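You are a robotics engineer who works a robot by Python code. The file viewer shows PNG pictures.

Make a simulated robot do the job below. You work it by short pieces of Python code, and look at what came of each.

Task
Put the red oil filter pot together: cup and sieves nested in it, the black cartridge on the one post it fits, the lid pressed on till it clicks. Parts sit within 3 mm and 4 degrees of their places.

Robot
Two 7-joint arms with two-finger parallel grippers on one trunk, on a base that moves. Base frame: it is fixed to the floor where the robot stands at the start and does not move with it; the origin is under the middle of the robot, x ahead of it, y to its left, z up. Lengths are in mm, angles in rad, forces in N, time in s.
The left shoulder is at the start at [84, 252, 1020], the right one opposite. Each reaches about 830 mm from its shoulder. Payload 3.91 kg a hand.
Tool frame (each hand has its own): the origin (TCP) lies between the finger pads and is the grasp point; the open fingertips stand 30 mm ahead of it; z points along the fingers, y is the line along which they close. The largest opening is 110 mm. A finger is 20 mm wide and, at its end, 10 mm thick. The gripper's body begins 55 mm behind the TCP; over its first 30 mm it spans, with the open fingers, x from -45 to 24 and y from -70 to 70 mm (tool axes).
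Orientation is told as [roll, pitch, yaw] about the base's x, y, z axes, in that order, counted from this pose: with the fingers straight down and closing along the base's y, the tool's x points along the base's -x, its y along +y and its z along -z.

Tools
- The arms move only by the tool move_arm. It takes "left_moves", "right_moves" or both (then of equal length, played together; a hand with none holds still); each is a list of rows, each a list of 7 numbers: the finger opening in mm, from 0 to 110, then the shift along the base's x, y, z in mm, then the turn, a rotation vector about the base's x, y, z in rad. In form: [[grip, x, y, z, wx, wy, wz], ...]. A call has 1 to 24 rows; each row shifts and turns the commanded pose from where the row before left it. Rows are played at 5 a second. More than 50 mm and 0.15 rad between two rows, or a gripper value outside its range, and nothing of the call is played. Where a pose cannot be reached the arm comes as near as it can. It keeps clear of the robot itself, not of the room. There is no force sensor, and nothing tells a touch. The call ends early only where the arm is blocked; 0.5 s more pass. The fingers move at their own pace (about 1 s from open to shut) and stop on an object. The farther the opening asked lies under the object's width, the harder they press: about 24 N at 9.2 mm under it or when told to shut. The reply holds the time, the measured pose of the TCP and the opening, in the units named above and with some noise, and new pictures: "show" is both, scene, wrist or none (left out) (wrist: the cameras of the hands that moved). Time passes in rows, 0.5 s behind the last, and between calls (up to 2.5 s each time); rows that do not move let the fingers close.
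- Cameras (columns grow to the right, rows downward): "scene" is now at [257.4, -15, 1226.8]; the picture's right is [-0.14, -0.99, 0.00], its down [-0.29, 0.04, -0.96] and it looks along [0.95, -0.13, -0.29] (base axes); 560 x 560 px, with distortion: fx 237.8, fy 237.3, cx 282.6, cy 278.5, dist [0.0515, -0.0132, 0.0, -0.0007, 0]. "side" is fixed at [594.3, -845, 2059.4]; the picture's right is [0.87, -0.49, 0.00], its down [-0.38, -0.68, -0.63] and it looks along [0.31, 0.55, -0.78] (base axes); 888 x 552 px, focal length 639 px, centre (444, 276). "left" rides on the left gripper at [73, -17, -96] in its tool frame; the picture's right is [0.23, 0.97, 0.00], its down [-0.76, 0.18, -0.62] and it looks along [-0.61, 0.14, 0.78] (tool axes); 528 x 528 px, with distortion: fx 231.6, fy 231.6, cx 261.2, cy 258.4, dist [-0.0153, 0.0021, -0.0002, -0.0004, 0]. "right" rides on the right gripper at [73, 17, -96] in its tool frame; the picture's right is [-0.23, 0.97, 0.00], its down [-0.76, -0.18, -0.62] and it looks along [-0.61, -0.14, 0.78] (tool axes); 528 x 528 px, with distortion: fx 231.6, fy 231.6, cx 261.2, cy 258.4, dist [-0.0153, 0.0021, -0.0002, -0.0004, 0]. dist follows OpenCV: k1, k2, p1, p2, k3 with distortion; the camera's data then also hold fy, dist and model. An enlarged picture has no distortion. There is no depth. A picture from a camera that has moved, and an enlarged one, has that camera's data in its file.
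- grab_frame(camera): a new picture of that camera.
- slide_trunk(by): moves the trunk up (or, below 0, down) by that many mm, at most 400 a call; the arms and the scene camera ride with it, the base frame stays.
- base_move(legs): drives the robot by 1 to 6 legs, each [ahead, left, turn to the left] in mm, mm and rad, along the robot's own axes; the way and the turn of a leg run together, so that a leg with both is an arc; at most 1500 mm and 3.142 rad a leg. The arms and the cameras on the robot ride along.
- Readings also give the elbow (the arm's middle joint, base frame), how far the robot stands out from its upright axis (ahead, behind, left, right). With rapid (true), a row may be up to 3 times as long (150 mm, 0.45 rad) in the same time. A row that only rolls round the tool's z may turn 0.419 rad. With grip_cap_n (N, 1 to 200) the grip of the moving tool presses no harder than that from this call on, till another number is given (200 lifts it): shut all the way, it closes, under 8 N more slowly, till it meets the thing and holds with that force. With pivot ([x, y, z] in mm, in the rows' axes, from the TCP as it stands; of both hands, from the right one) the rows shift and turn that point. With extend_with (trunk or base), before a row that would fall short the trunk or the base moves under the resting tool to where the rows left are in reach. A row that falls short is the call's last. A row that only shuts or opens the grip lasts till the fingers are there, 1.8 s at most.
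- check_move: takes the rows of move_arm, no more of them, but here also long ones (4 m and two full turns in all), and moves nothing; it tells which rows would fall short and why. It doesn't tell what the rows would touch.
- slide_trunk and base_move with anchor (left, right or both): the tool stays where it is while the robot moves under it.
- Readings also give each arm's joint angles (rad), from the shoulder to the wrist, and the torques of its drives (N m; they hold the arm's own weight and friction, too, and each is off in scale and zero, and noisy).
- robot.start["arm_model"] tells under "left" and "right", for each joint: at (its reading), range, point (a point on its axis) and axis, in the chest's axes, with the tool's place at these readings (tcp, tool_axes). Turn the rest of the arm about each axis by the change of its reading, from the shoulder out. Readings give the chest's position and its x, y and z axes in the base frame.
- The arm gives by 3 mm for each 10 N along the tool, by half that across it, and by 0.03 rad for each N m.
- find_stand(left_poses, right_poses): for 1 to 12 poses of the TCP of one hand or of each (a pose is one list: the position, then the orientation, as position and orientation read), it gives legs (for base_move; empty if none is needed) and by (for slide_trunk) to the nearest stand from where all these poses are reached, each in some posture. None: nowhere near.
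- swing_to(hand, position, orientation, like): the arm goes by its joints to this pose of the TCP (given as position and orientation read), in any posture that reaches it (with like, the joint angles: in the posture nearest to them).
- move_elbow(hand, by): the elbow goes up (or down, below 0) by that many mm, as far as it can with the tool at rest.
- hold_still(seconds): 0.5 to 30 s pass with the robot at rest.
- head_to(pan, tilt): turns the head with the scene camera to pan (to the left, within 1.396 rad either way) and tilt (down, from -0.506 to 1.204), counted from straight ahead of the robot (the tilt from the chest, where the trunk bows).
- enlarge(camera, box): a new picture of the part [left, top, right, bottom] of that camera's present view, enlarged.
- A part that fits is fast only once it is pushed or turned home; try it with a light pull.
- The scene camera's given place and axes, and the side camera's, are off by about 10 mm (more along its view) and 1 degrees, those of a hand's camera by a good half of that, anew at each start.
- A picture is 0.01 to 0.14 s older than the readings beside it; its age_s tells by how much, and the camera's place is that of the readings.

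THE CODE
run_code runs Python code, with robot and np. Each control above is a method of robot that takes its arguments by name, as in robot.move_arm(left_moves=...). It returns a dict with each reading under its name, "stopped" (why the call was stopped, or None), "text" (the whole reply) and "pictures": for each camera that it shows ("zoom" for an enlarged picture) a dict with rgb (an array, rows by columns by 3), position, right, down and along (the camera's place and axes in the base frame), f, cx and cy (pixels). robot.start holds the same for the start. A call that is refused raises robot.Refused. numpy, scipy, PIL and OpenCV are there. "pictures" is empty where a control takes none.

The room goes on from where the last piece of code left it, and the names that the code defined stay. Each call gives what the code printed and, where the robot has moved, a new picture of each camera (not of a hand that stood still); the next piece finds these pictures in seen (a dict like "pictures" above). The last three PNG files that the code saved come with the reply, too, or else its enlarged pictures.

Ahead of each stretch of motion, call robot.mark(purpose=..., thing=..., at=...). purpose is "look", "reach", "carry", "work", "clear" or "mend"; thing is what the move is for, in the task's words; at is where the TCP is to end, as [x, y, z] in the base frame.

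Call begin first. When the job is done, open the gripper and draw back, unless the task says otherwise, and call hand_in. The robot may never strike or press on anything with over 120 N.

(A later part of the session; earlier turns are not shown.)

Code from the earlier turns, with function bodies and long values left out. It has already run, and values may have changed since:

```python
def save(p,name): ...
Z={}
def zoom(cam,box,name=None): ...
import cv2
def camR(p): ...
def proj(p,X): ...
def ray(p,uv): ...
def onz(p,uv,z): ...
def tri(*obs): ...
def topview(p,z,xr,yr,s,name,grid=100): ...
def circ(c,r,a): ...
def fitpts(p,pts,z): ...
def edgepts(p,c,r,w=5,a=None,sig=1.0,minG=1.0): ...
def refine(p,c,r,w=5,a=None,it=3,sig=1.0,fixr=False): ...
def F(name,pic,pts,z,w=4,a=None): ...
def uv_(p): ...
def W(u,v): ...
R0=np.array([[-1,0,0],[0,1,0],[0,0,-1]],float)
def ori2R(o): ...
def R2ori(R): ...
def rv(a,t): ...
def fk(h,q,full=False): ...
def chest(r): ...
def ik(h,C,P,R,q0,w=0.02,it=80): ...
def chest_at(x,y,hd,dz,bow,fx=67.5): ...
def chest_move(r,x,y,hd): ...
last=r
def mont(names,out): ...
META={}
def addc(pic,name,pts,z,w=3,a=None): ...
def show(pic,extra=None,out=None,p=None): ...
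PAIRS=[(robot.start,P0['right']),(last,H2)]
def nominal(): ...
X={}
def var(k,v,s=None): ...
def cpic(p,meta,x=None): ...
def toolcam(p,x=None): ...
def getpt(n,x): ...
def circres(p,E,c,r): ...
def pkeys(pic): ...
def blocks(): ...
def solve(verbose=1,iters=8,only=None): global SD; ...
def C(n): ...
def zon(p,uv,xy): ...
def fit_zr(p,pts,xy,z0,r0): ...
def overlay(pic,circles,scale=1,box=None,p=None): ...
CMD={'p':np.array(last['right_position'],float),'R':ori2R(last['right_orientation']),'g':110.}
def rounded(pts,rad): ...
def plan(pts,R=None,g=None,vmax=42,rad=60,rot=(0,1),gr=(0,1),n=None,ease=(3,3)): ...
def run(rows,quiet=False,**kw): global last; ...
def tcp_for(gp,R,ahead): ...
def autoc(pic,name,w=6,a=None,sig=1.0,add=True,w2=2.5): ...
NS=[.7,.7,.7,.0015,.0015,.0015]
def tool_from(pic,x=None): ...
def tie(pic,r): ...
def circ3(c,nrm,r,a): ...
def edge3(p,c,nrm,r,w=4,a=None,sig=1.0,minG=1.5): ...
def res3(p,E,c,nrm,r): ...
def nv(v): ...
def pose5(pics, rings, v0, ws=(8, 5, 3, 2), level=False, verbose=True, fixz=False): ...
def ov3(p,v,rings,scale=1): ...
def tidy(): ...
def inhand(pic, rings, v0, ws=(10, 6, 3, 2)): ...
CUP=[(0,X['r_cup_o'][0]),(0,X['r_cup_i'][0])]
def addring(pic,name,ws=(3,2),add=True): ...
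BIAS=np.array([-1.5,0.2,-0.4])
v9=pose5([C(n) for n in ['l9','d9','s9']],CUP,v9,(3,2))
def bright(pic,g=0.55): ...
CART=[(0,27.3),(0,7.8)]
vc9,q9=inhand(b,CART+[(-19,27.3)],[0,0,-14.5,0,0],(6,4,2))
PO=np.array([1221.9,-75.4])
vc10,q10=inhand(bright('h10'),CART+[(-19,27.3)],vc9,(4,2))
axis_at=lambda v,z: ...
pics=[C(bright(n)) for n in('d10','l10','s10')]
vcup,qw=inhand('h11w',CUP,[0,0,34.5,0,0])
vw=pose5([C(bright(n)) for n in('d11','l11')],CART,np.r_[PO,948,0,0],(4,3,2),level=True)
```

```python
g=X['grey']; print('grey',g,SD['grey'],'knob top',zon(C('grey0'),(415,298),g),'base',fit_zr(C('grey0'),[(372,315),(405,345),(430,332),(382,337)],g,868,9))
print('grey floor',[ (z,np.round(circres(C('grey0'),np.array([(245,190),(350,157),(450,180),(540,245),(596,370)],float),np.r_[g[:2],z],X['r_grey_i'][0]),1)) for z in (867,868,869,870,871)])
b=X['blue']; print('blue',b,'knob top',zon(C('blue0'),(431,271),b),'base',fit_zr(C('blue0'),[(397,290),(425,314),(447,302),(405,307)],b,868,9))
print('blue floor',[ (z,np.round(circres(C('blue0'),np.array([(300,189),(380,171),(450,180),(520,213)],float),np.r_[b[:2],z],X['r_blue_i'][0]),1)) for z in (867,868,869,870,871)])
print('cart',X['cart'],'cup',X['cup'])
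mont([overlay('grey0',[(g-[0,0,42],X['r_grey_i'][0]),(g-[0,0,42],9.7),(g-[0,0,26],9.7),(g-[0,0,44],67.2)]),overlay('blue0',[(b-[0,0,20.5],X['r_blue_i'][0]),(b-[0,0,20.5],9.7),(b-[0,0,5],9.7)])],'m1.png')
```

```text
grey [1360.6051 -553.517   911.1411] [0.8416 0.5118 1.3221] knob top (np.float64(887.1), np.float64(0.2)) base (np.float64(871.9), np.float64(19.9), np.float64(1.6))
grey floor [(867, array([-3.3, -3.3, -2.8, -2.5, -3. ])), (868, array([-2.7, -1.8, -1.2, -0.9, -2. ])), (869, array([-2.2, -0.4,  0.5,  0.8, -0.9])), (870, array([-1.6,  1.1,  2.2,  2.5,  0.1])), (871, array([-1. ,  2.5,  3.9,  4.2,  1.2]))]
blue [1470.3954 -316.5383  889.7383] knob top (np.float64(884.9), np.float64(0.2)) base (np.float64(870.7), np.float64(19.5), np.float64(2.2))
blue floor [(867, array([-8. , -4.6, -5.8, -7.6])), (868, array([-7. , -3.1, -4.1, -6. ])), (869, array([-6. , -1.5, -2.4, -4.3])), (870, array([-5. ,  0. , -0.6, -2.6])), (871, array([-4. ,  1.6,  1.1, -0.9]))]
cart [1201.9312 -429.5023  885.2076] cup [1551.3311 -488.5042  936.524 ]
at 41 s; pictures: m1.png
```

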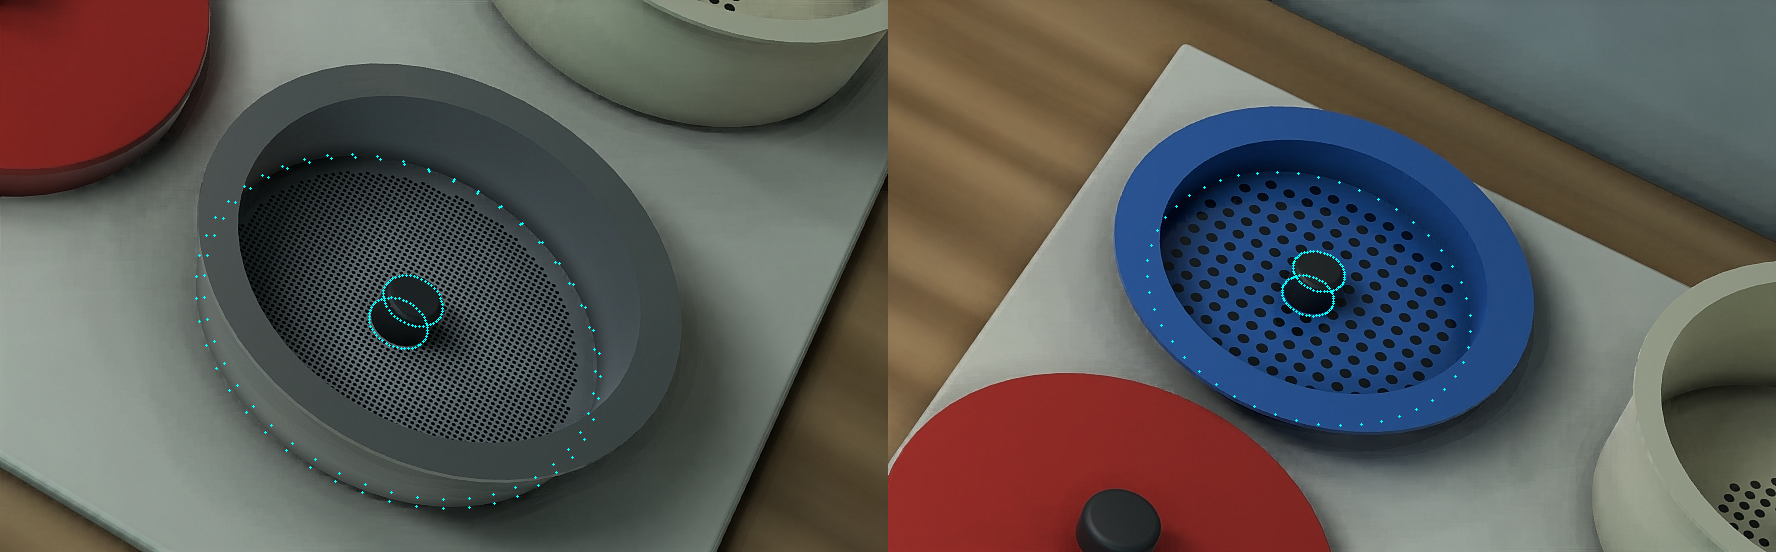

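```python
robot.mark(purpose='clear',thing='black cartridge',at=list(CMD['p']+[0,0,1]))
r=run([[70,0,0,0,0,0,0]])
tg=np.r_[g[:2],902.0]-BIAS
Rg=ori2R((0.001,0.004,0.0))
rows=plan([np.r_[CMD['p'][:2],1090],np.r_[tg[:2]+[-30,100],1050],np.r_[tg[:2],995],tg],Rg,40,vmax=42,rad=[45,60,45],gr=(0.2,0.6),rot=(0.15,0.85),ease=(3,4))
print(len(rows),robot.check_move(right_moves=rows)['text']); print((CMD['p']+np.cumsum(np.array(rows)[:,1:4],0)).round(0).tolist())
robot.mark(purpose='reach',thing='grey sieve',at=list(tg))
r=run(rows+[[0,0,0,0,0,0,0]])
PAIRS.append((last,seen['right']))
Z['h12']=zoom('right',[70,50,460,440]); META['h12']=('right','r12',None); Z['h12k']=zoom('right',[205,175,325,295]); META['h12k']=META['h12']
Z['d12']=zoom('side',[470,205,618,297]); META['d12']=('side',None,None); Z['l12']=zoom('left',[0,110,150,260]); META['l12']=('left','l7',None)
GREY=[(0,X['r_grey_o'][0]),(0,X['r_grey_i'][0])]
vg12,q12=inhand('h12',GREY,[0,0,9,0,0])
vw=pose5([C(bright(n)) for n in('d12','l12')],CART,np.r_[PO,949,0,0],(4,3,2),level=True); print('cart',vw[:2]-PO)
v12=pose5([C(n) for n in ['l12','d12']],CUP,v9,(3,2)); print('cup',v12[:3]-X['pot'])
mont([ov3(q12,vg12,GREY),'h12k'],'m1.png'); mont(['d12'],'m2.png')
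```

```text
t 41.8 rows 1 pos [1223.9, -74.1, 960.9] ori [0.0, -0.001, 0.421] w 69.7 | meas-cmd [-0.1  0.9 -0.7] [-0.001 -0.005  0.001] 
 q [2.161, 0.597, -1.635, 1.599, -1.487, 1.562, -1.916] tau [24.56, 0.16, 11.84, 0.09, 0.05, -0.13, -0.05] elbow [1214.3, -383.4, 1152.4] chest [721.3, -237.4, 1133.8]
21 every row is in reach
[[1224.0, -75.0, 972.0], [1224.0, -75.0, 992.0], [1224.0, -75.0, 1022.0], [1225.0, -77.0, 1062.0], [1233.0, -105.0, 1086.0], [1244.0, -144.0, 1083.0], [1255.0, -183.0, 1079.0], [1266.0, -221.0, 1075.0], [1277.0, -260.0, 1070.0], [1288.0, -298.0, 1066.0], [1299.0, -337.0, 1062.0], [1310.0, -376.0, 1058.0], [1321.0, -414.0, 1054.0], [1332.0, -452.0, 1045.0], [1342.0, -488.0, 1031.0], [1353.0, -522.0, 1012.0], [1360.0, -548.0, 982.0], [1362.0, -554.0, 951.0], [1362.0, -554.0, 927.0], [1362.0, -554.0, 910.0], [1362.0, -554.0, 902.0]]
t 46.9 rows 22 pos [1360.4, -554.1, 902.9] ori [0.001, -0.001, 0.001] w 18.1 | meas-cmd [-1.7 -0.4  0.5] [ 0.    -0.005  0.001] 
 q [2.026, 1.66, -1.639, 1.59, -1.571, 1.473, -2.564] tau [9.46, 0.1, 11.86, 0.33, 0.09, -0.09, -0.07] elbow [1087.9, -695.1, 1123.8] chest [721.2, -237.5, 1134.2]
pose [-0.15 -0.19  9.46] tilt deg [ 0.2  -0.02] med 0.23 n 193
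pose [1222.56  -75.16  949.39] tilt deg [-0. -0.] med 0.39 n 415
cart [0.6609 0.2382]
pose [1222.51  -75.35  997.46] tilt deg [0.16 0.14] med 0.24 n 505
cup [1.0736 0.09   2.2933]
at 47 s; pictures: scene, right, side, m1.png, m2.png
```

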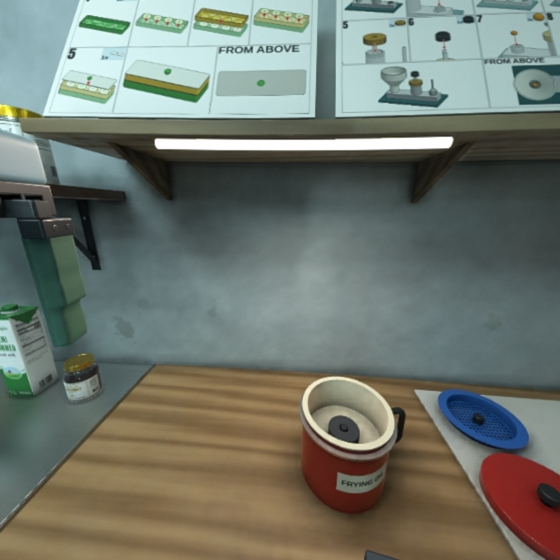

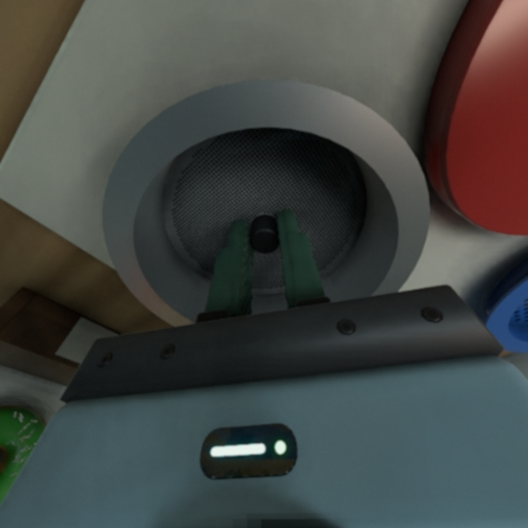

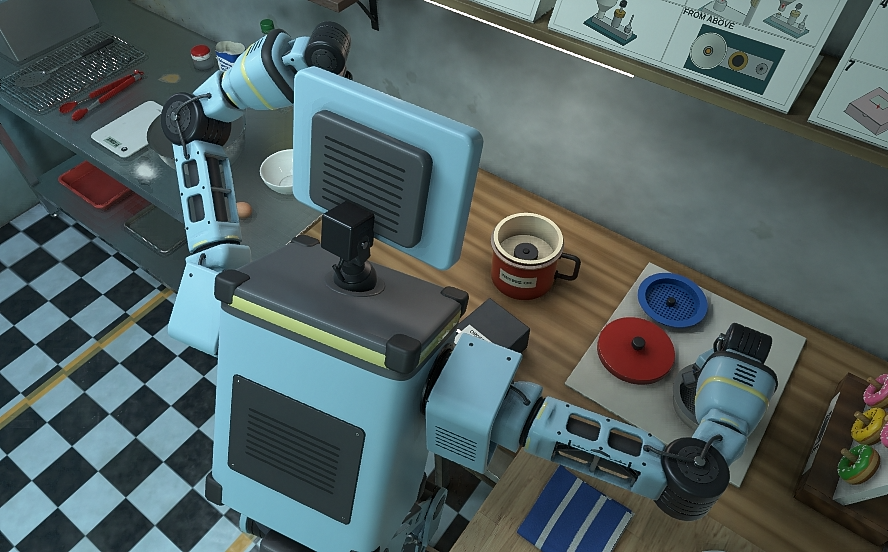

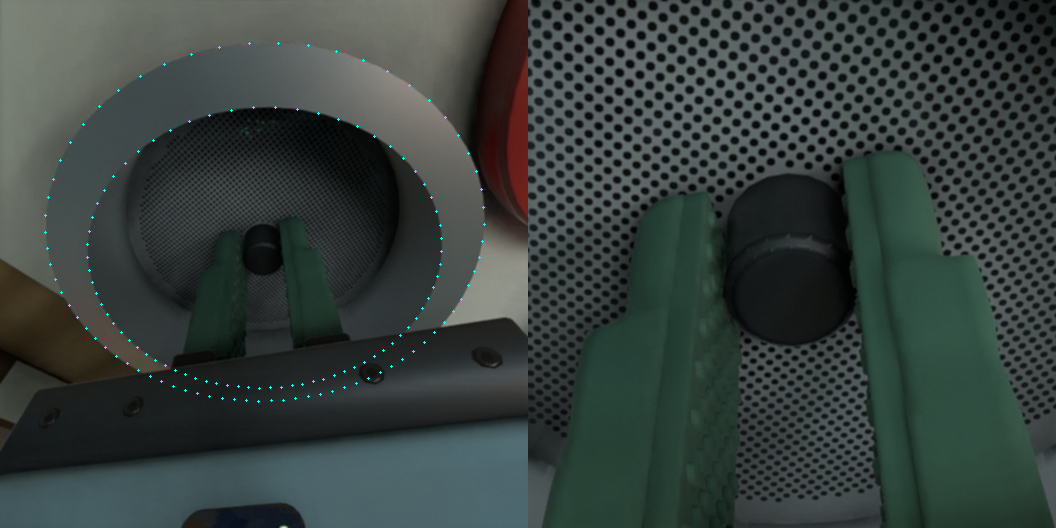

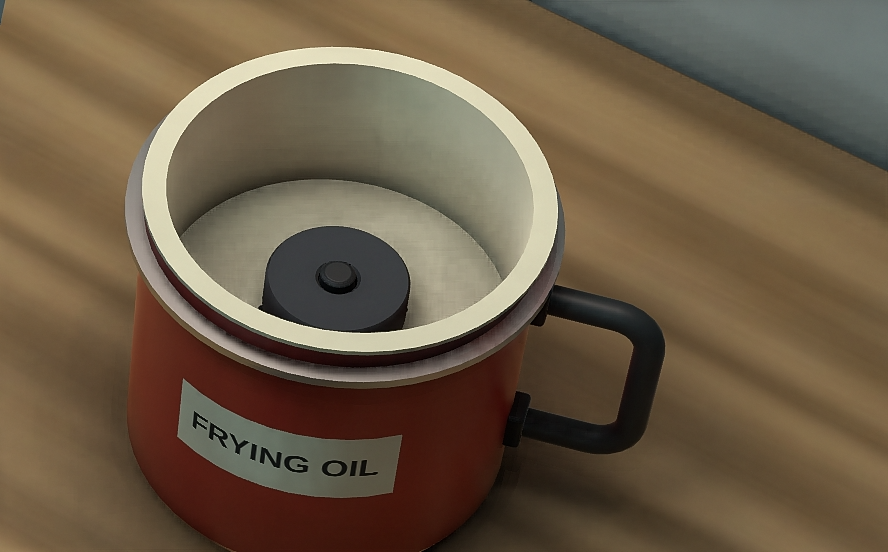

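```python
Rp=ori2R((0.001,0.004,0.42))
TG=np.array([1222.1,-75.35])
hov=np.r_[TG,997.4+8+34.3]-np.array([-1.7,0.3,0])
rows=plan([np.r_[CMD['p'][:2],1005],np.r_[CMD['p'][:2]+[-45,155],1078],np.r_[hov[:2],1082],hov],Rp,0,vmax=34,rad=[45,70,40],rot=(0.15,0.85),ease=(4,4))
print(len(rows),robot.check_move(right_moves=rows)['text']); print((CMD['p']+np.cumsum(np.array(rows)[:,1:4],0)).round(0).tolist())
assert len(rows)<=24
robot.mark(purpose='carry',thing='grey sieve',at=list(hov-[0,0,50]))
r=run(rows)
def snap(i,hb=[70,50,460,440]):
    Z[f'h{i}']=zoom('right',hb); META[f'h{i}']=('right',f'r{i}',None); var(('n',f'r{i}'),np.zeros(6),NS)
    Z[f'd{i}']=zoom('side',[470,205,618,297]); META[f'd{i}']=('side',None,None); Z[f'l{i}']=zoom('left',[0,110,150,260]); META[f'l{i}']=('left','l7',None)
    Z[f's{i}']=zoom('scene',[280,350,440,510]); META[f's{i}']=('scene',f's{i}',None); var(('n',f's{i}'),np.zeros(6),NS)
snap(13)
vg13,q13=inhand('h13',GREY,vg12)
mont([ov3(q13,vg13,GREY),'s13','l13'],'m1.png'); mont(['d13'],'m2.png')
```

```text
23 every row is in reach
[[1362.0, -554.0, 909.0], [1362.0, -554.0, 922.0], [1362.0, -554.0, 942.0], [1362.0, -553.0, 969.0], [1359.0, -543.0, 1000.0], [1352.0, -519.0, 1021.0], [1344.0, -490.0, 1035.0], [1335.0, -461.0, 1049.0], [1326.0, -431.0, 1061.0], [1318.0, -400.0, 1070.0], [1309.0, -369.0, 1076.0], [1299.0, -337.0, 1079.0], [1290.0, -305.0, 1079.0], [1281.0, -273.0, 1080.0], [1272.0, -241.0, 1080.0], [1262.0, -209.0, 1080.0], [1253.0, -177.0, 1081.0], [1244.0, -146.0, 1081.0], [1235.0, -114.0, 1082.0], [1228.0, -89.0, 1075.0], [1224.0, -78.0, 1059.0], [1224.0, -76.0, 1046.0], [1224.0, -76.0, 1040.0]]
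t 51.9 rows 23 pos [1224.0, -75.9, 1040.7] ori [-0.001, 0.001, 0.416] w 18.0 | meas-cmd [ 0.2 -0.3  1. ] [-0.001 -0.004 -0.004] 
 q [2.225, 0.579, -1.496, 1.552, -1.433, 1.74, -1.922] tau [25.14, -0.15, 12.1, -0.29, 0.07, -0.18, -0.07] elbow [1214.9, -380.1, 1178.0] chest [721.4, -237.4, 1134.1]
pose [-0.18 -0.25  9.46] tilt deg [ 0.1  -0.13] med 0.24 n 175
at 52 s; pictures: scene, right, side, m1.png, m2.png
```

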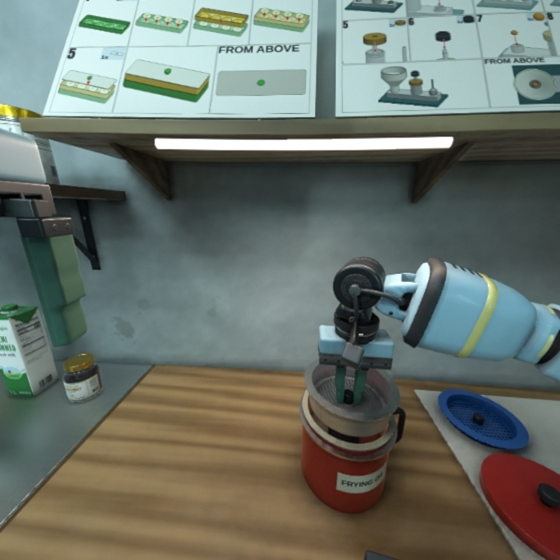

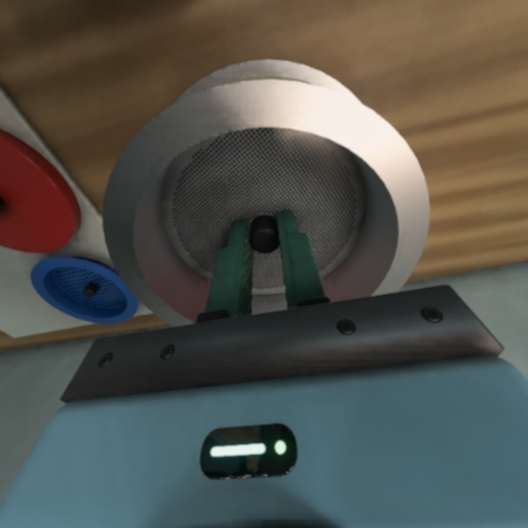

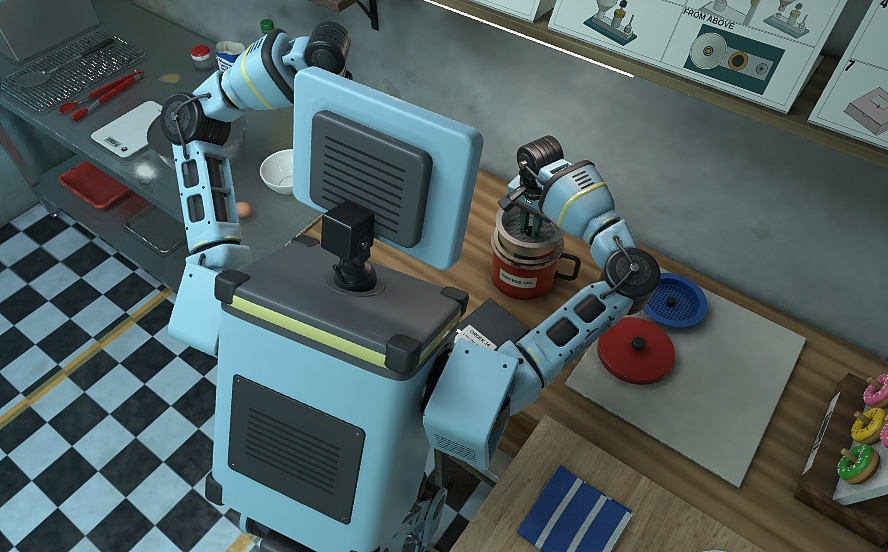

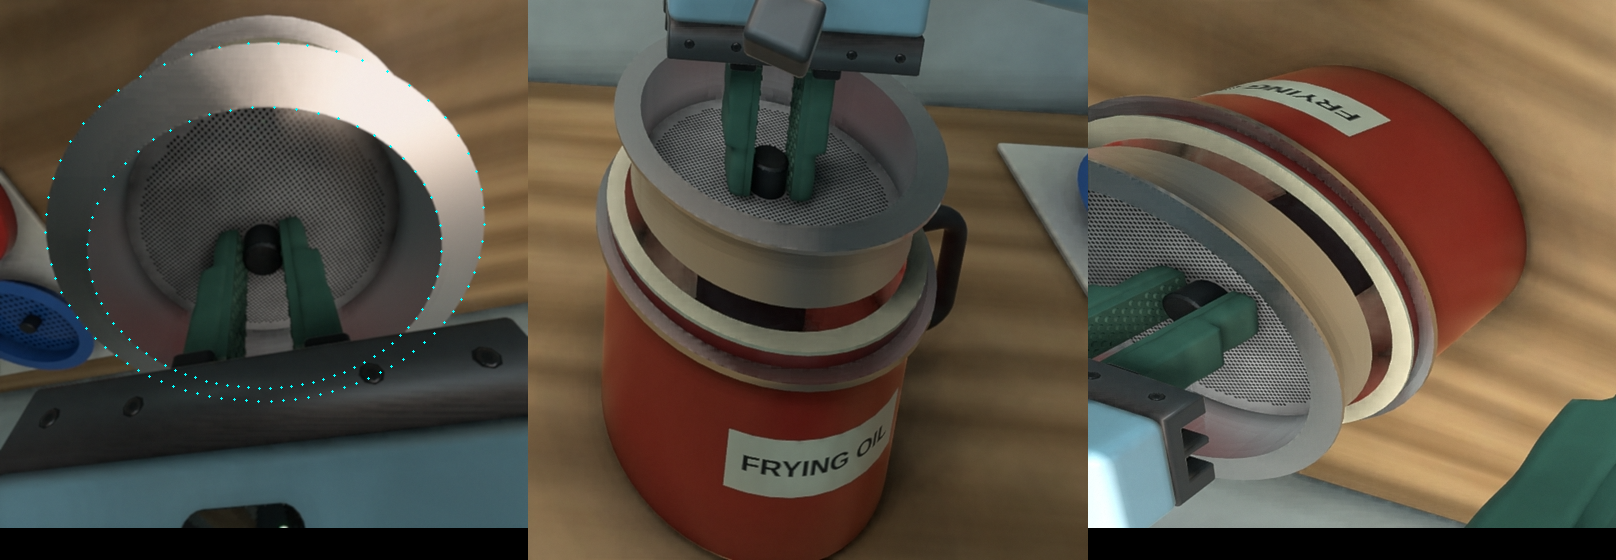

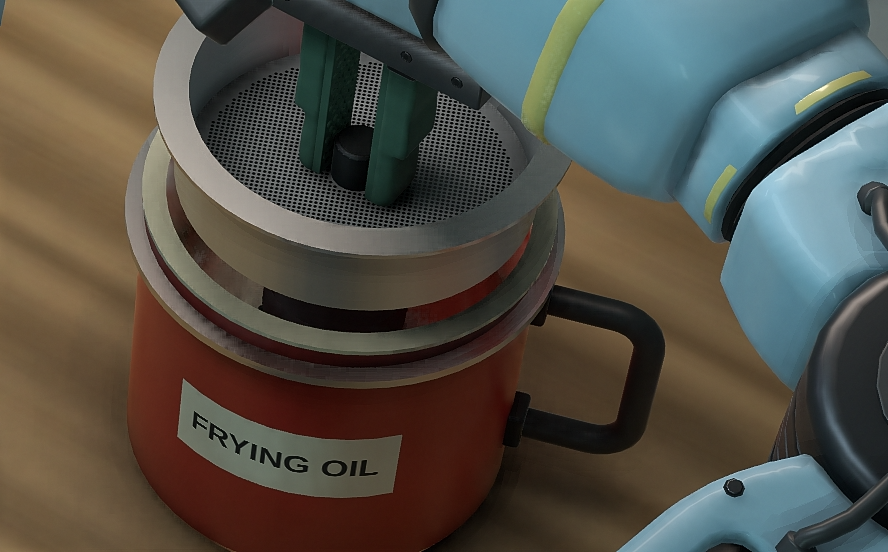

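```python
def pin_scene(pic,rings,v):
    # shift the scene picture's place so that a known ring matches
    p=C(pic); w=pose5([p],rings,v,(4,3,2),level=True,fixz=True,verbose=False); p['position']=p['position']-np.r_[w[:2]-v[:2],0]; return p
ps=pin_scene('s13',CUP,v12*[1,1,1,0,0])
for pics in ([C('l13'),C('d13')],[C('l13'),C('d13'),ps],[C('d13'),ps]):
    v=pose5(pics,GREY,np.r_[TG,1049.5,0,0],(5,3,2)); print('top-cup',(v[:3]-v12[:3]).round(2),'bottom-cup',(v[:3]-43.7*nv(v)-v12[:3]).round(2))
v=pose5([C('l13'),C('d13'),ps],GREY,np.r_[TG,1049.5,0,0],(5,3,2),level=True); print(v[:3]-v12[:3]); v13=v
mont([ov3(p,v,GREY+[(-43.7,67.2)]) for p in (C('l13'),ps,C('d13'))],'m1.png')
```

```text
pose [1222.92  -76.88 1051.08] tilt deg [-0.01  0.23] med 0.22 n 243
top-cup [ 0.41 -1.54 53.62] bottom-cup [ 0.42 -1.71  9.92]
pose [1222.91  -76.88 1051.08] tilt deg [0.05 0.18] med 0.24 n 401
top-cup [ 0.4  -1.53 53.62] bottom-cup [ 0.37 -1.66  9.92]
pose [1222.88  -76.91 1051.18] tilt deg [0.01 0.1 ] med 0.25 n 297
top-cup [ 0.38 -1.56 53.72] bottom-cup [ 0.37 -1.64 10.02]
pose [1222.93  -76.86 1051.12] tilt deg [0. 0.] med 0.25 n 392
[ 0.4213 -1.5145 53.6567]
at 52 s; pictures: m1.png
```

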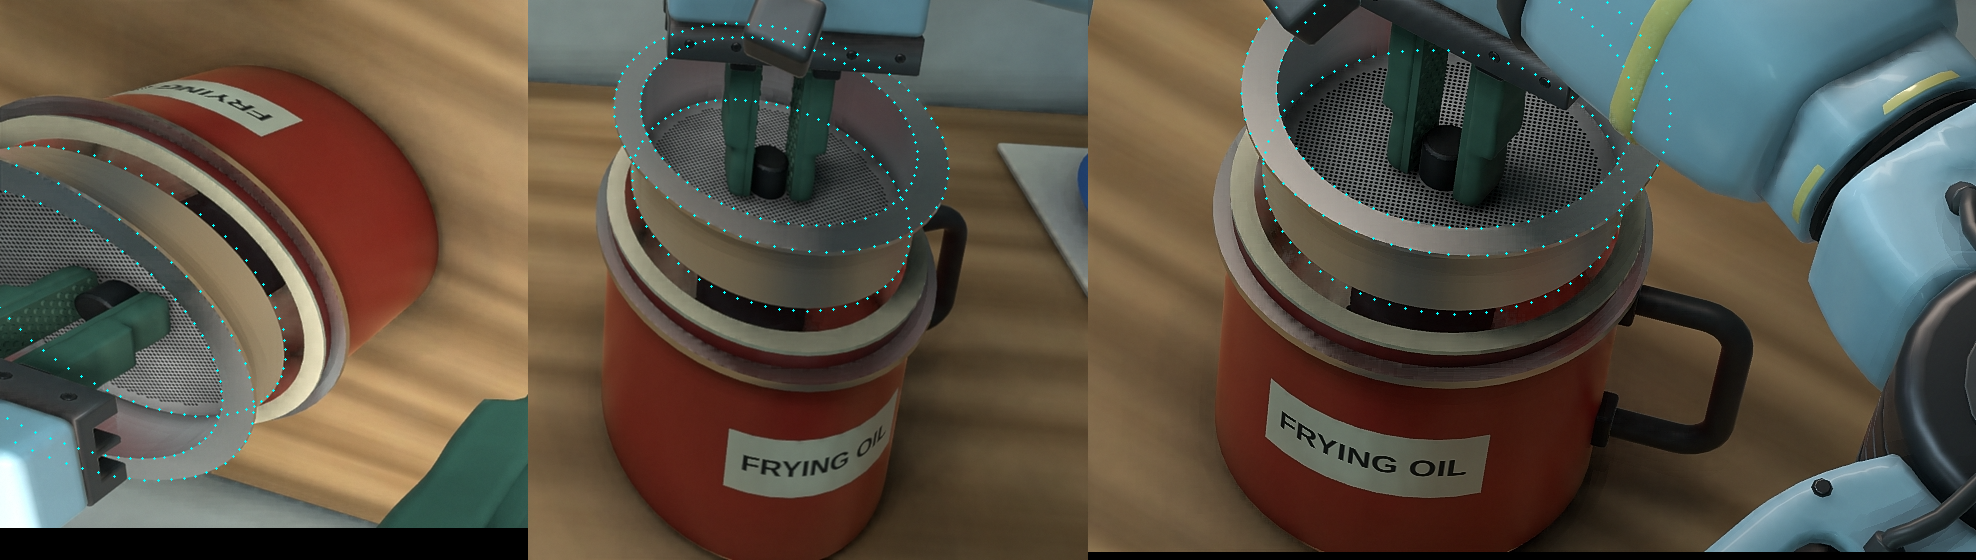

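```python
robot.mark(purpose='carry',thing='grey sieve',at=list(CMD['p']+[-1.2,1.45,-52]))
r=run(plan([CMD['p']+[-1.2,1.45,-4],CMD['p']+[-1.2,1.45,-20]],g=0,vmax=6.5,rad=2,ease=(1,0)))
Z['t']=zoom('right',[70,50,460,440]); vh,q=inhand('t',GREY,vg13,(5,3,2))
ok=abs(r['right_position'][2]-CMD['p'][2])<4 and np.abs(vh[:3]-vg13[:3]).max()<1.5 and np.abs(vh[3:]).max()<0.03
print(ok)
if ok:
    r=run(plan([CMD['p']+[0,0,-32]],g=0,vmax=12,ease=(1,2)))
    snap(14); vg14,q=inhand('h14',GREY,vg13,(5,3,2))
    v14=pose5([C('l14'),C('d14')],GREY,np.r_[TG,999.6,0,0],(4,3,2)); print(v14[:3]-X['pot'],v14[:3]-v12[:3])
    mont(['s14','l14','d14'],'m1.png')
```

```text
t 53.0 rows 4 pos [1221.9, -74.2, 1019.3] ori [-0.001, 0.001, 0.416] w 18.0 | meas-cmd [-0.7 -0.  -0.4] [-0.001 -0.004 -0.004] 
 q [2.19, 0.585, -1.508, 1.573, -1.461, 1.709, -1.911] tau [25.42, -0.13, 12.06, -0.04, 0.01, -0.2, 0.0] elbow [1216.6, -380.0, 1165.9] chest [721.4, -237.4, 1134.0]
pose [-0.17 -0.26  9.46] tilt deg [ 0.07 -0.16] med 0.24 n 182
True
t 54.3 rows 5 pos [1220.2, -74.8, 988.5] ori [0.001, -0.001, 0.416] w 18.0 | meas-cmd [-2.4 -0.6  0.8] [ 0.002 -0.005 -0.004] 
 q [2.14, 0.592, -1.525, 1.59, -1.503, 1.66, -1.908] tau [22.56, -0.7, 10.7, 0.17, 0.1, -0.45, -0.03] elbow [1215.9, -379.5, 1148.7] chest [721.1, -237.6, 1134.1]
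pose [-0.12 -0.29  9.48] tilt deg [ 0.17 -0.15] med 0.24 n 170
pose [1221.72  -75.05  999.51] tilt deg [0.   0.16] med 0.24 n 276
[0.2844 0.3857 4.3417] [-0.7893  0.2957  2.0484]
at 54 s; pictures: scene, right, side, m1.png
```

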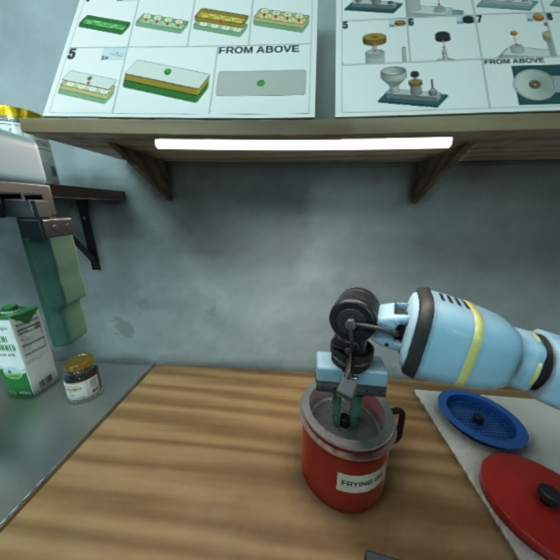

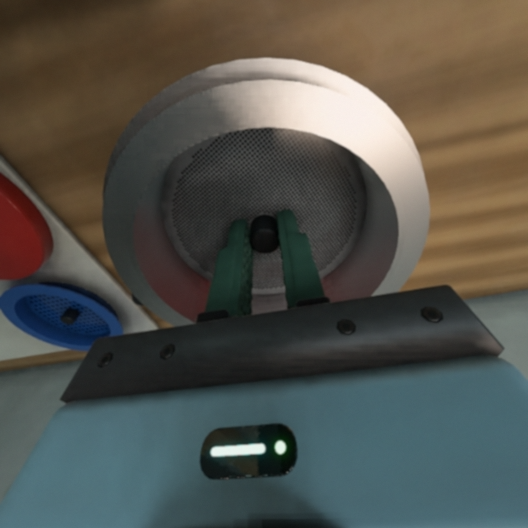

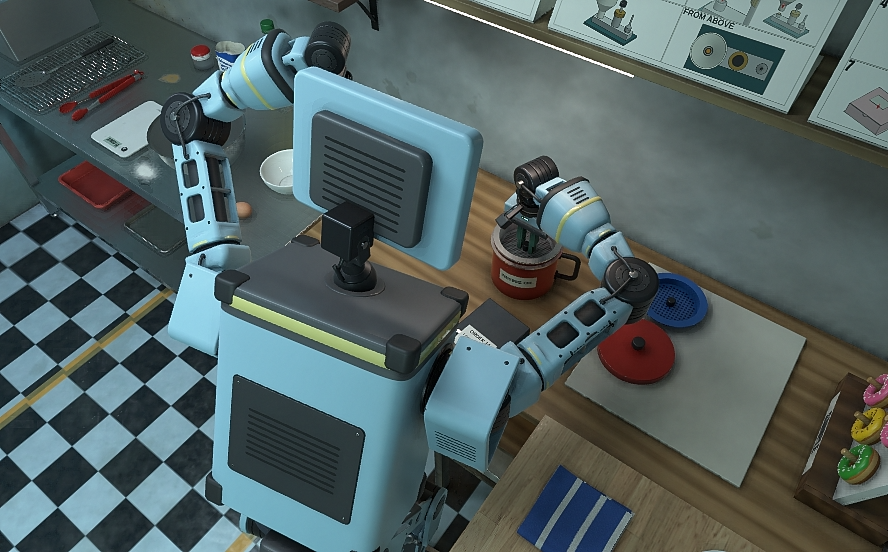

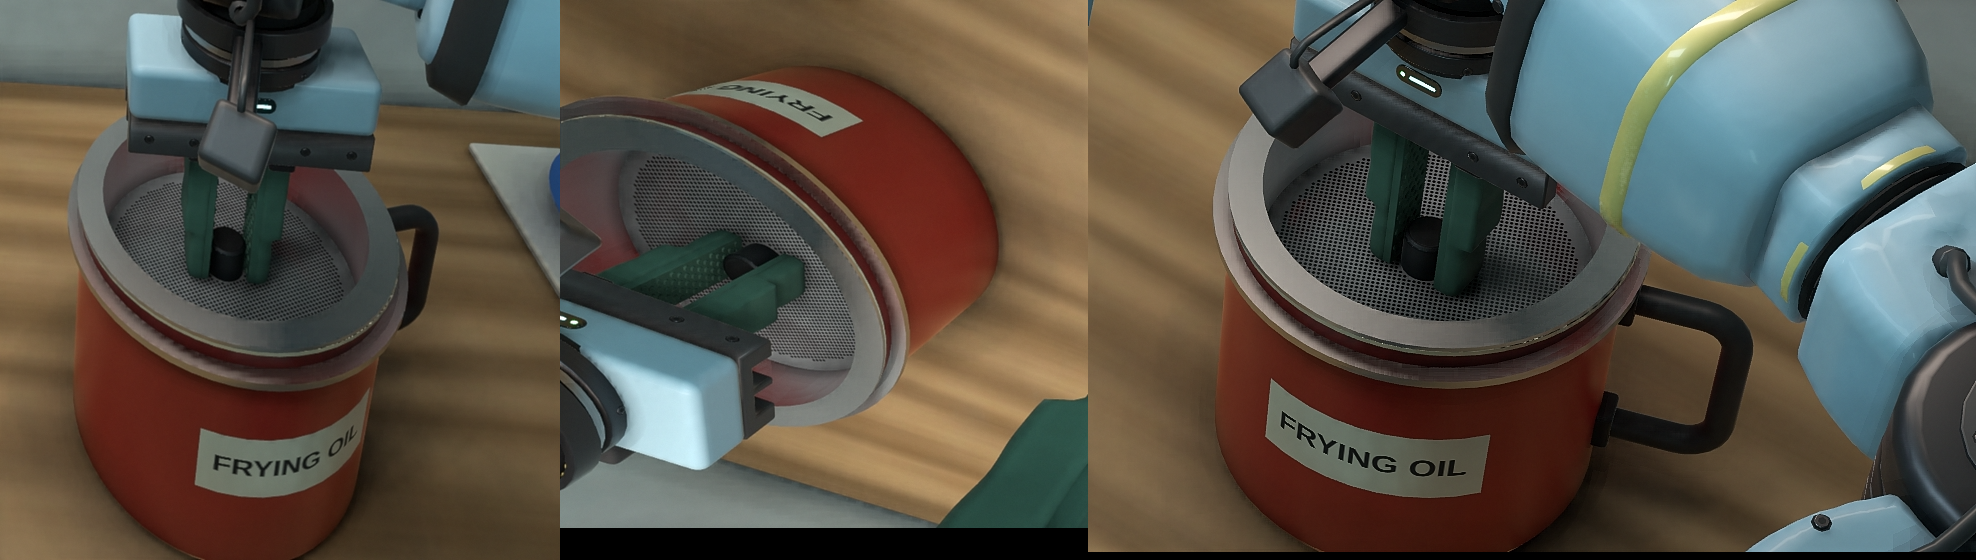

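```python
robot.mark(purpose='clear',thing='grey sieve',at=list(CMD['p']))
r=run([[40,0,0,0,0,0,0]])
b=X['blue']; tg=np.r_[b[:2],901.8]-np.array([-1.4,-0.2,0.0])
Rb=ori2R((0.001,0.004,0.15))
dirv=(tg[:2]-CMD['p'][:2])/np.linalg.norm(tg[:2]-CMD['p'][:2])
rows=plan([np.r_[CMD['p'][:2],1085],np.r_[tg[:2]-dirv*110,1055],np.r_[tg[:2],985],tg],Rb,40,vmax=42,rad=[40,60,45],rot=(0.15,0.85),ease=(3,4))
print(len(rows),robot.check_move(right_moves=rows)['text']); print((CMD['p']+np.cumsum(np.array(rows)[:,1:4],0)).round(0).tolist())
robot.mark(purpose='reach',thing='blue sieve',at=list(tg))
r=run(rows+[[0,0,0,0,0,0,0]])
snap(15); Z['h15k']=zoom('right',[205,175,325,295]); META['h15k']=META['h15']
BLUE=[(0,X['r_blue_o'][0]),(0,X['r_blue_i'][0])]
vb15,q15=inhand('h15',BLUE,[0,0,-12,0,0])
v15=pose5([C('l15'),C('d15')],GREY,v14,(4,3,2)); print(v15[:3]-X['pot'])
mont([ov3(q15,vb15,BLUE),'h15k'],'m1.png'); mont(['d15'],'m2.png')
```

```text
t 54.9 rows 1 pos [1222.6, -74.6, 988.3] ori [0.001, -0.001, 0.416] w 40.1 | meas-cmd [ 0.  -0.4  0.6] [ 0.002 -0.005 -0.004] 
 q [2.138, 0.592, -1.527, 1.592, -1.503, 1.658, -1.908] tau [23.28, -0.29, 10.63, 0.51, 0.11, -0.08, 0.01] elbow [1214.7, -382.7, 1147.8] chest [721.1, -237.4, 1134.1]
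16 every row is in reach
[[1223.0, -74.0, 998.0], [1223.0, -74.0, 1019.0], [1223.0, -74.0, 1051.0], [1240.0, -91.0, 1080.0], [1270.0, -120.0, 1077.0], [1300.0, -149.0, 1071.0], [1330.0, -178.0, 1066.0], [1359.0, -207.0, 1061.0], [1388.0, -235.0, 1050.0], [1416.0, -262.0, 1034.0], [1442.0, -287.0, 1012.0], [1463.0, -308.0, 983.0], [1471.0, -316.0, 952.0], [1472.0, -316.0, 927.0], [1472.0, -316.0, 910.0], [1472.0, -316.0, 902.0]]
t 59.2 rows 17 pos [1472.0, -316.9, 901.1] ori [-0.001, 0.0, 0.15] w 17.7 | meas-cmd [ 0.2 -0.6 -0.7] [-0.001 -0.004  0.   ] 
 q [1.967, 0.913, -1.524, 0.949, -1.602, 1.522, -2.609] tau [23.65, 0.88, 8.62, 0.73, 0.08, -0.03, -0.08] elbow [1215.2, -490.2, 1109.6] chest [720.0, -239.0, 1135.8]
pose [ -1.38  -0.27 -10.85] tilt deg [-0.1  -0.05] med 0.24 n 223
pose [1221.68  -74.9   999.35] tilt deg [0.11 0.08] med 0.25 n 487
[0.2441 0.5345 4.181 ]
at 59 s; pictures: scene, right, side, m1.png, m2.png
```

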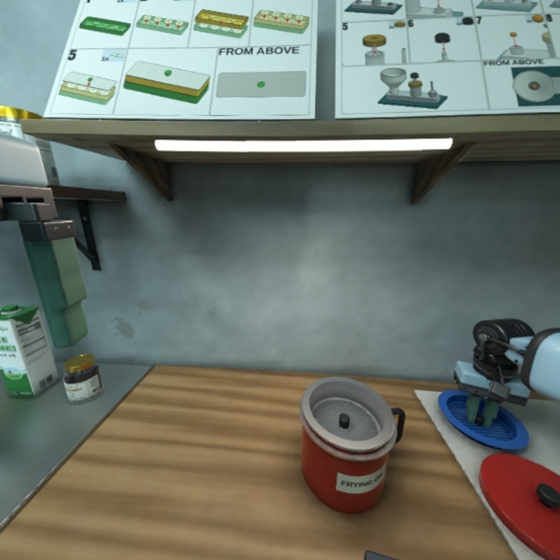

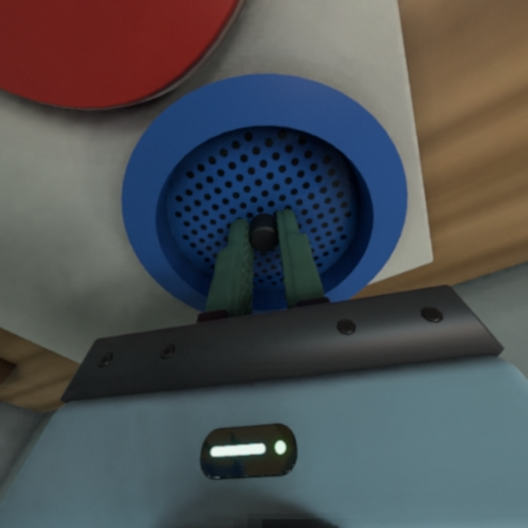

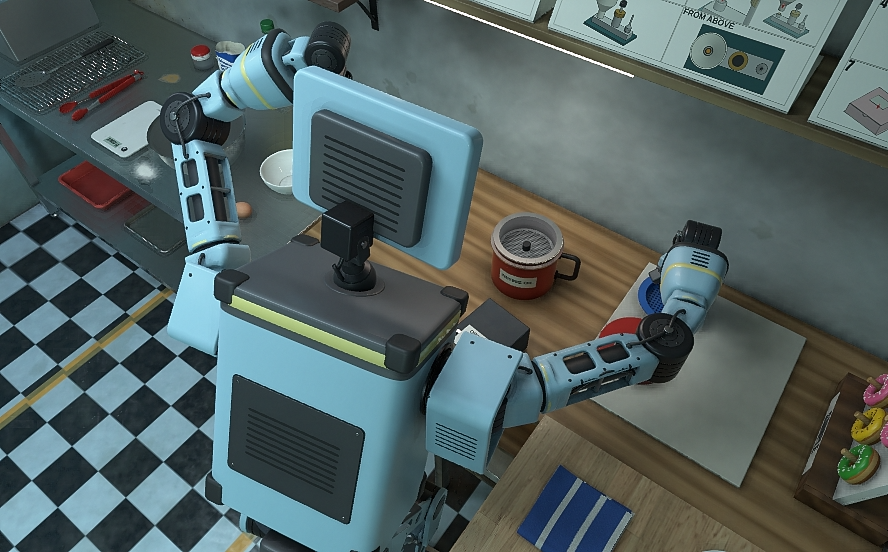

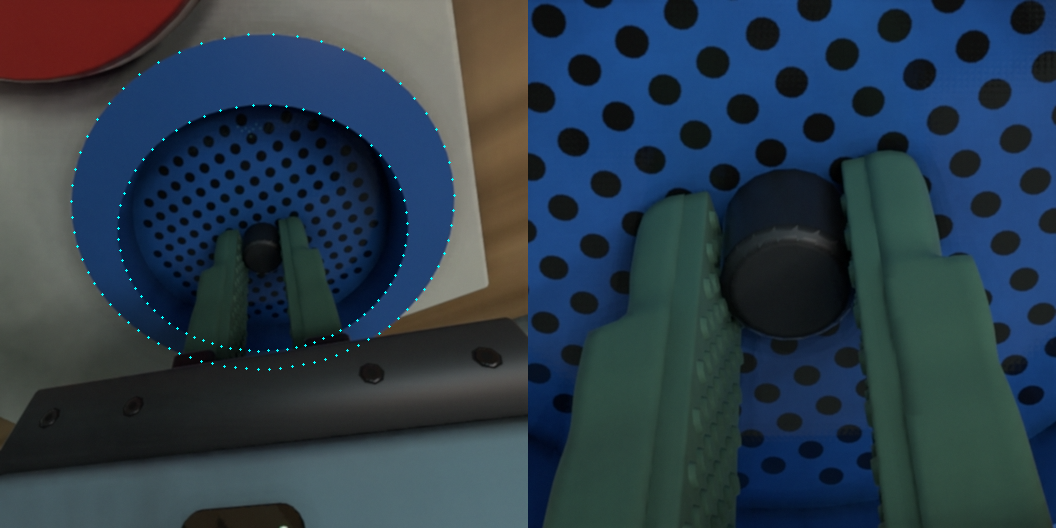

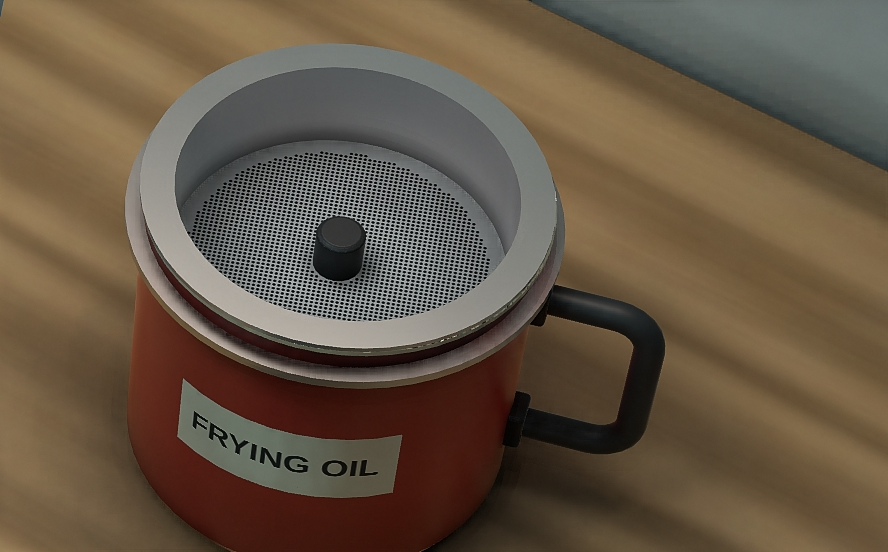

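```python
TG=np.array([1221.5,-75.3]); offb=(Rp@R0)@np.array([vb15[0],vb15[1],0])
hov=np.r_[TG-offb[:2],999.4+8+33.1]-np.array([-0.8,-0.7,1.5])
dirv=(hov[:2]-CMD['p'][:2])/np.linalg.norm(hov[:2]-CMD['p'][:2])
rows=plan([np.r_[CMD['p'][:2],1010],np.r_[CMD['p'][:2]+dirv*110,1078],np.r_[hov[:2],1082],hov],Rp,0,vmax=34,rad=[45,60,40],rot=(0.15,0.85),ease=(4,4))
print(len(rows),robot.check_move(right_moves=rows)['text']); print((CMD['p']+np.cumsum(np.array(rows)[:,1:4],0)).round(0).tolist())
robot.mark(purpose='carry',thing='blue sieve',at=list(hov-[0,0,28]))
r=run(rows)
snap(16); vb16,q16=inhand('h16',BLUE,vb15)
ps=pin_scene('s16',[(0,X['r_grey_o'][0]),(0,X['r_grey_i'][0])],v15*[1,1,1,0,0])
for pics in ([C('l16'),C('d16')],[C('l16'),C('d16'),ps]):
    v=pose5(pics,BLUE,np.r_[TG,1029.7,0,0],(5,3,2)); print('top-grey',(v[:3]-v15[:3]).round(2),'top-pot',(v[:3]-X['pot']).round(2))
v16=v
mont([ov3(p,v,BLUE) for p in (C('l16'),ps,C('d16'))],'m1.png')
```

```text
19 every row is in reach
[[1472.0, -316.0, 908.0], [1472.0, -316.0, 921.0], [1472.0, -316.0, 941.0], [1472.0, -316.0, 967.0], [1467.0, -312.0, 999.0], [1453.0, -298.0, 1025.0], [1433.0, -279.0, 1043.0], [1413.0, -259.0, 1059.0], [1391.0, -237.0, 1071.0], [1368.0, -215.0, 1077.0], [1344.0, -192.0, 1079.0], [1321.0, -169.0, 1080.0], [1298.0, -146.0, 1080.0], [1274.0, -123.0, 1081.0], [1251.0, -100.0, 1081.0], [1233.0, -83.0, 1074.0], [1225.0, -75.0, 1058.0], [1224.0, -74.0, 1046.0], [1223.0, -74.0, 1039.0]]
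t 63.4 rows 19 pos [1222.8, -74.7, 1038.8] ori [0.002, 0.006, 0.418] w 17.7 | meas-cmd [-0.7 -0.9 -0.2] [ 0.     0.002 -0.002] 
 q [2.232, 0.578, -1.497, 1.548, -1.426, 1.738, -1.925] tau [24.88, -0.19, 11.95, -0.17, 0.04, -0.21, -0.05] elbow [1215.9, -379.8, 1170.2] chest [720.0, -238.0, 1130.2]
pose [ -1.43  -0.24 -10.77] tilt deg [-0.   -0.07] med 0.22 n 220
pose [1220.6   -76.06 1029.06] tilt deg [0.4  0.28] med 0.21 n 319
top-grey [-1.08 -1.16 29.71] top-pot [-0.83 -0.62 33.89]
pose [1220.62  -75.91 1028.9 ] tilt deg [0.53 0.08] med 0.23 n 552
top-grey [-1.05 -1.01 29.55] top-pot [-0.81 -0.47 33.73]
at 63 s; pictures: scene, right, side, m1.png
```

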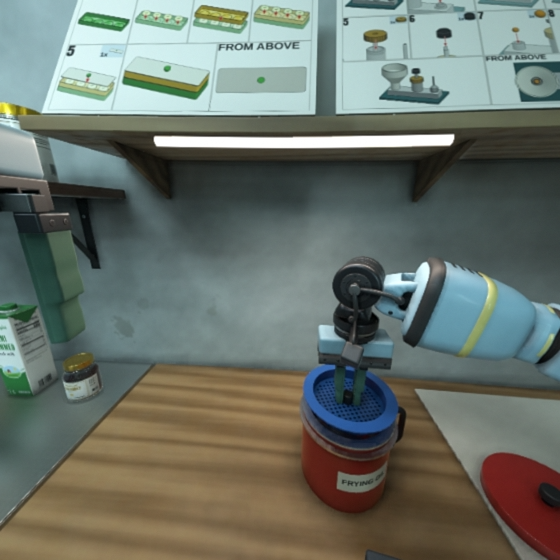

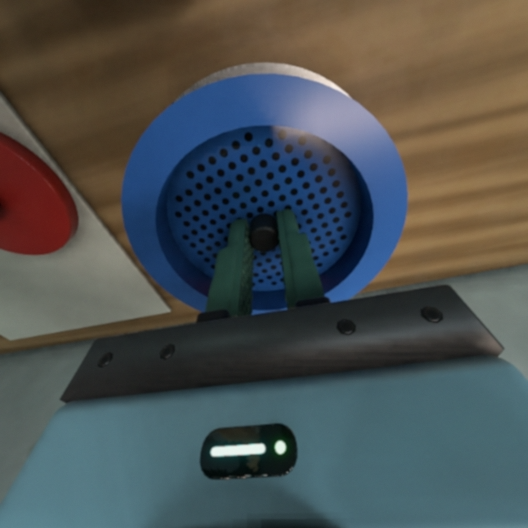

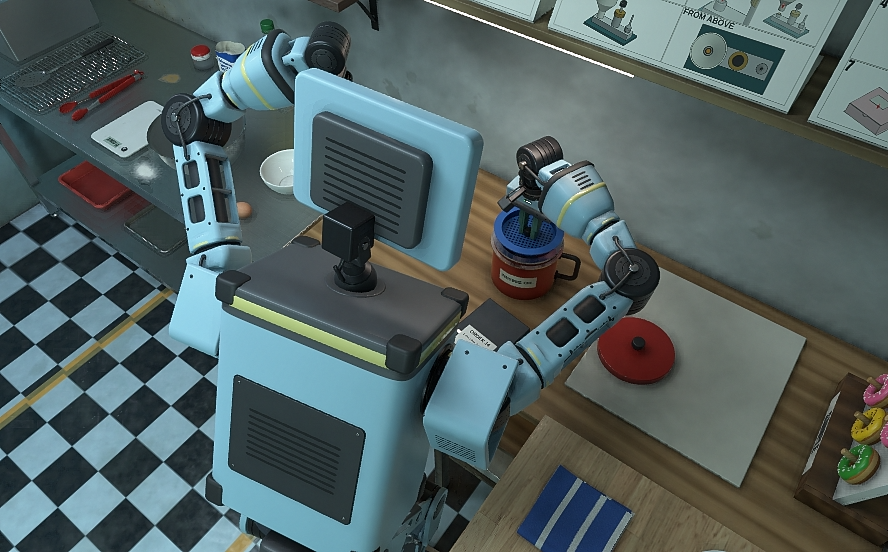

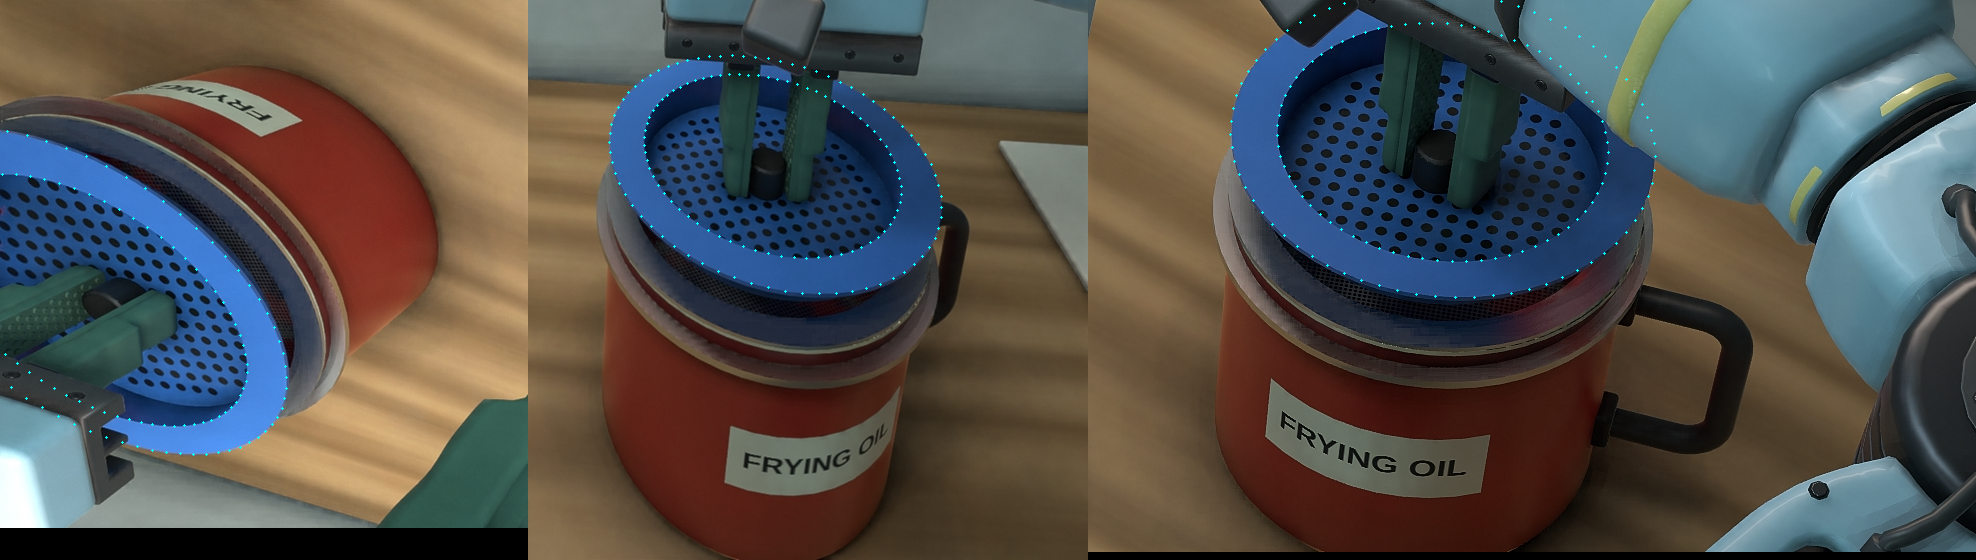

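```python
robot.mark(purpose='carry',thing='blue sieve',at=list(CMD['p']+[0.9,0.6,-27.8]))
r=run(plan([CMD['p']+[0.9,0.6,-3.5],CMD['p']+[0.9,0.6,-27.8]],g=0,vmax=6.5,rad=2,ease=(1,2)))
snap(17); vb17,q=inhand('h17',BLUE,vb16,(5,3,2))
v17=pose5([C('l17'),C('d17')],BLUE,np.r_[TG,1001.5,0,0],(4,3,2)); print(v17[:3]-X['pot'],v17[:3]-v15[:3])
Z['lid1']=zoom('side',[565,305,713,397]); META['lid1']=('side',None,None)
Z['lid2']=zoom('scene',[470,445,560,535]); META['lid2']=META['s17']
mont(['s17','l17','d17'],'m1.png'); mont([bright('lid1'),bright('lid2')],'m2.png')
k=cv2.resize(Z['sc0']['rgb'][260:370,140:380],None,fx=4,fy=4,interpolation=cv2.INTER_CUBIC); mont([k],'m3.png')
```

```text
t 65.0 rows 6 pos [1223.1, -73.9, 1010.5] ori [0.001, 0.001, 0.42] w 17.7 | meas-cmd [-1.3 -0.7 -0.7] [ 0.001 -0.003 -0.   ] 
 q [2.187, 0.585, -1.513, 1.567, -1.464, 1.696, -1.92] tau [25.41, -0.69, 11.25, -0.37, 0.14, -0.03, -0.14] elbow [1215.9, -379.8, 1161.4] chest [719.9, -238.1, 1130.3]
pose [ -1.42  -0.25 -10.81] tilt deg [-0.04 -0.06] med 0.23 n 216
pose [1221.93  -75.13 1001.58] tilt deg [0.33 0.21] med 0.25 n 359
[0.492  0.3019 6.4125] [ 0.2479 -0.2326  2.2315]
at 65 s; pictures: scene, right, side, m1.png, m2.png, m3.png
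```

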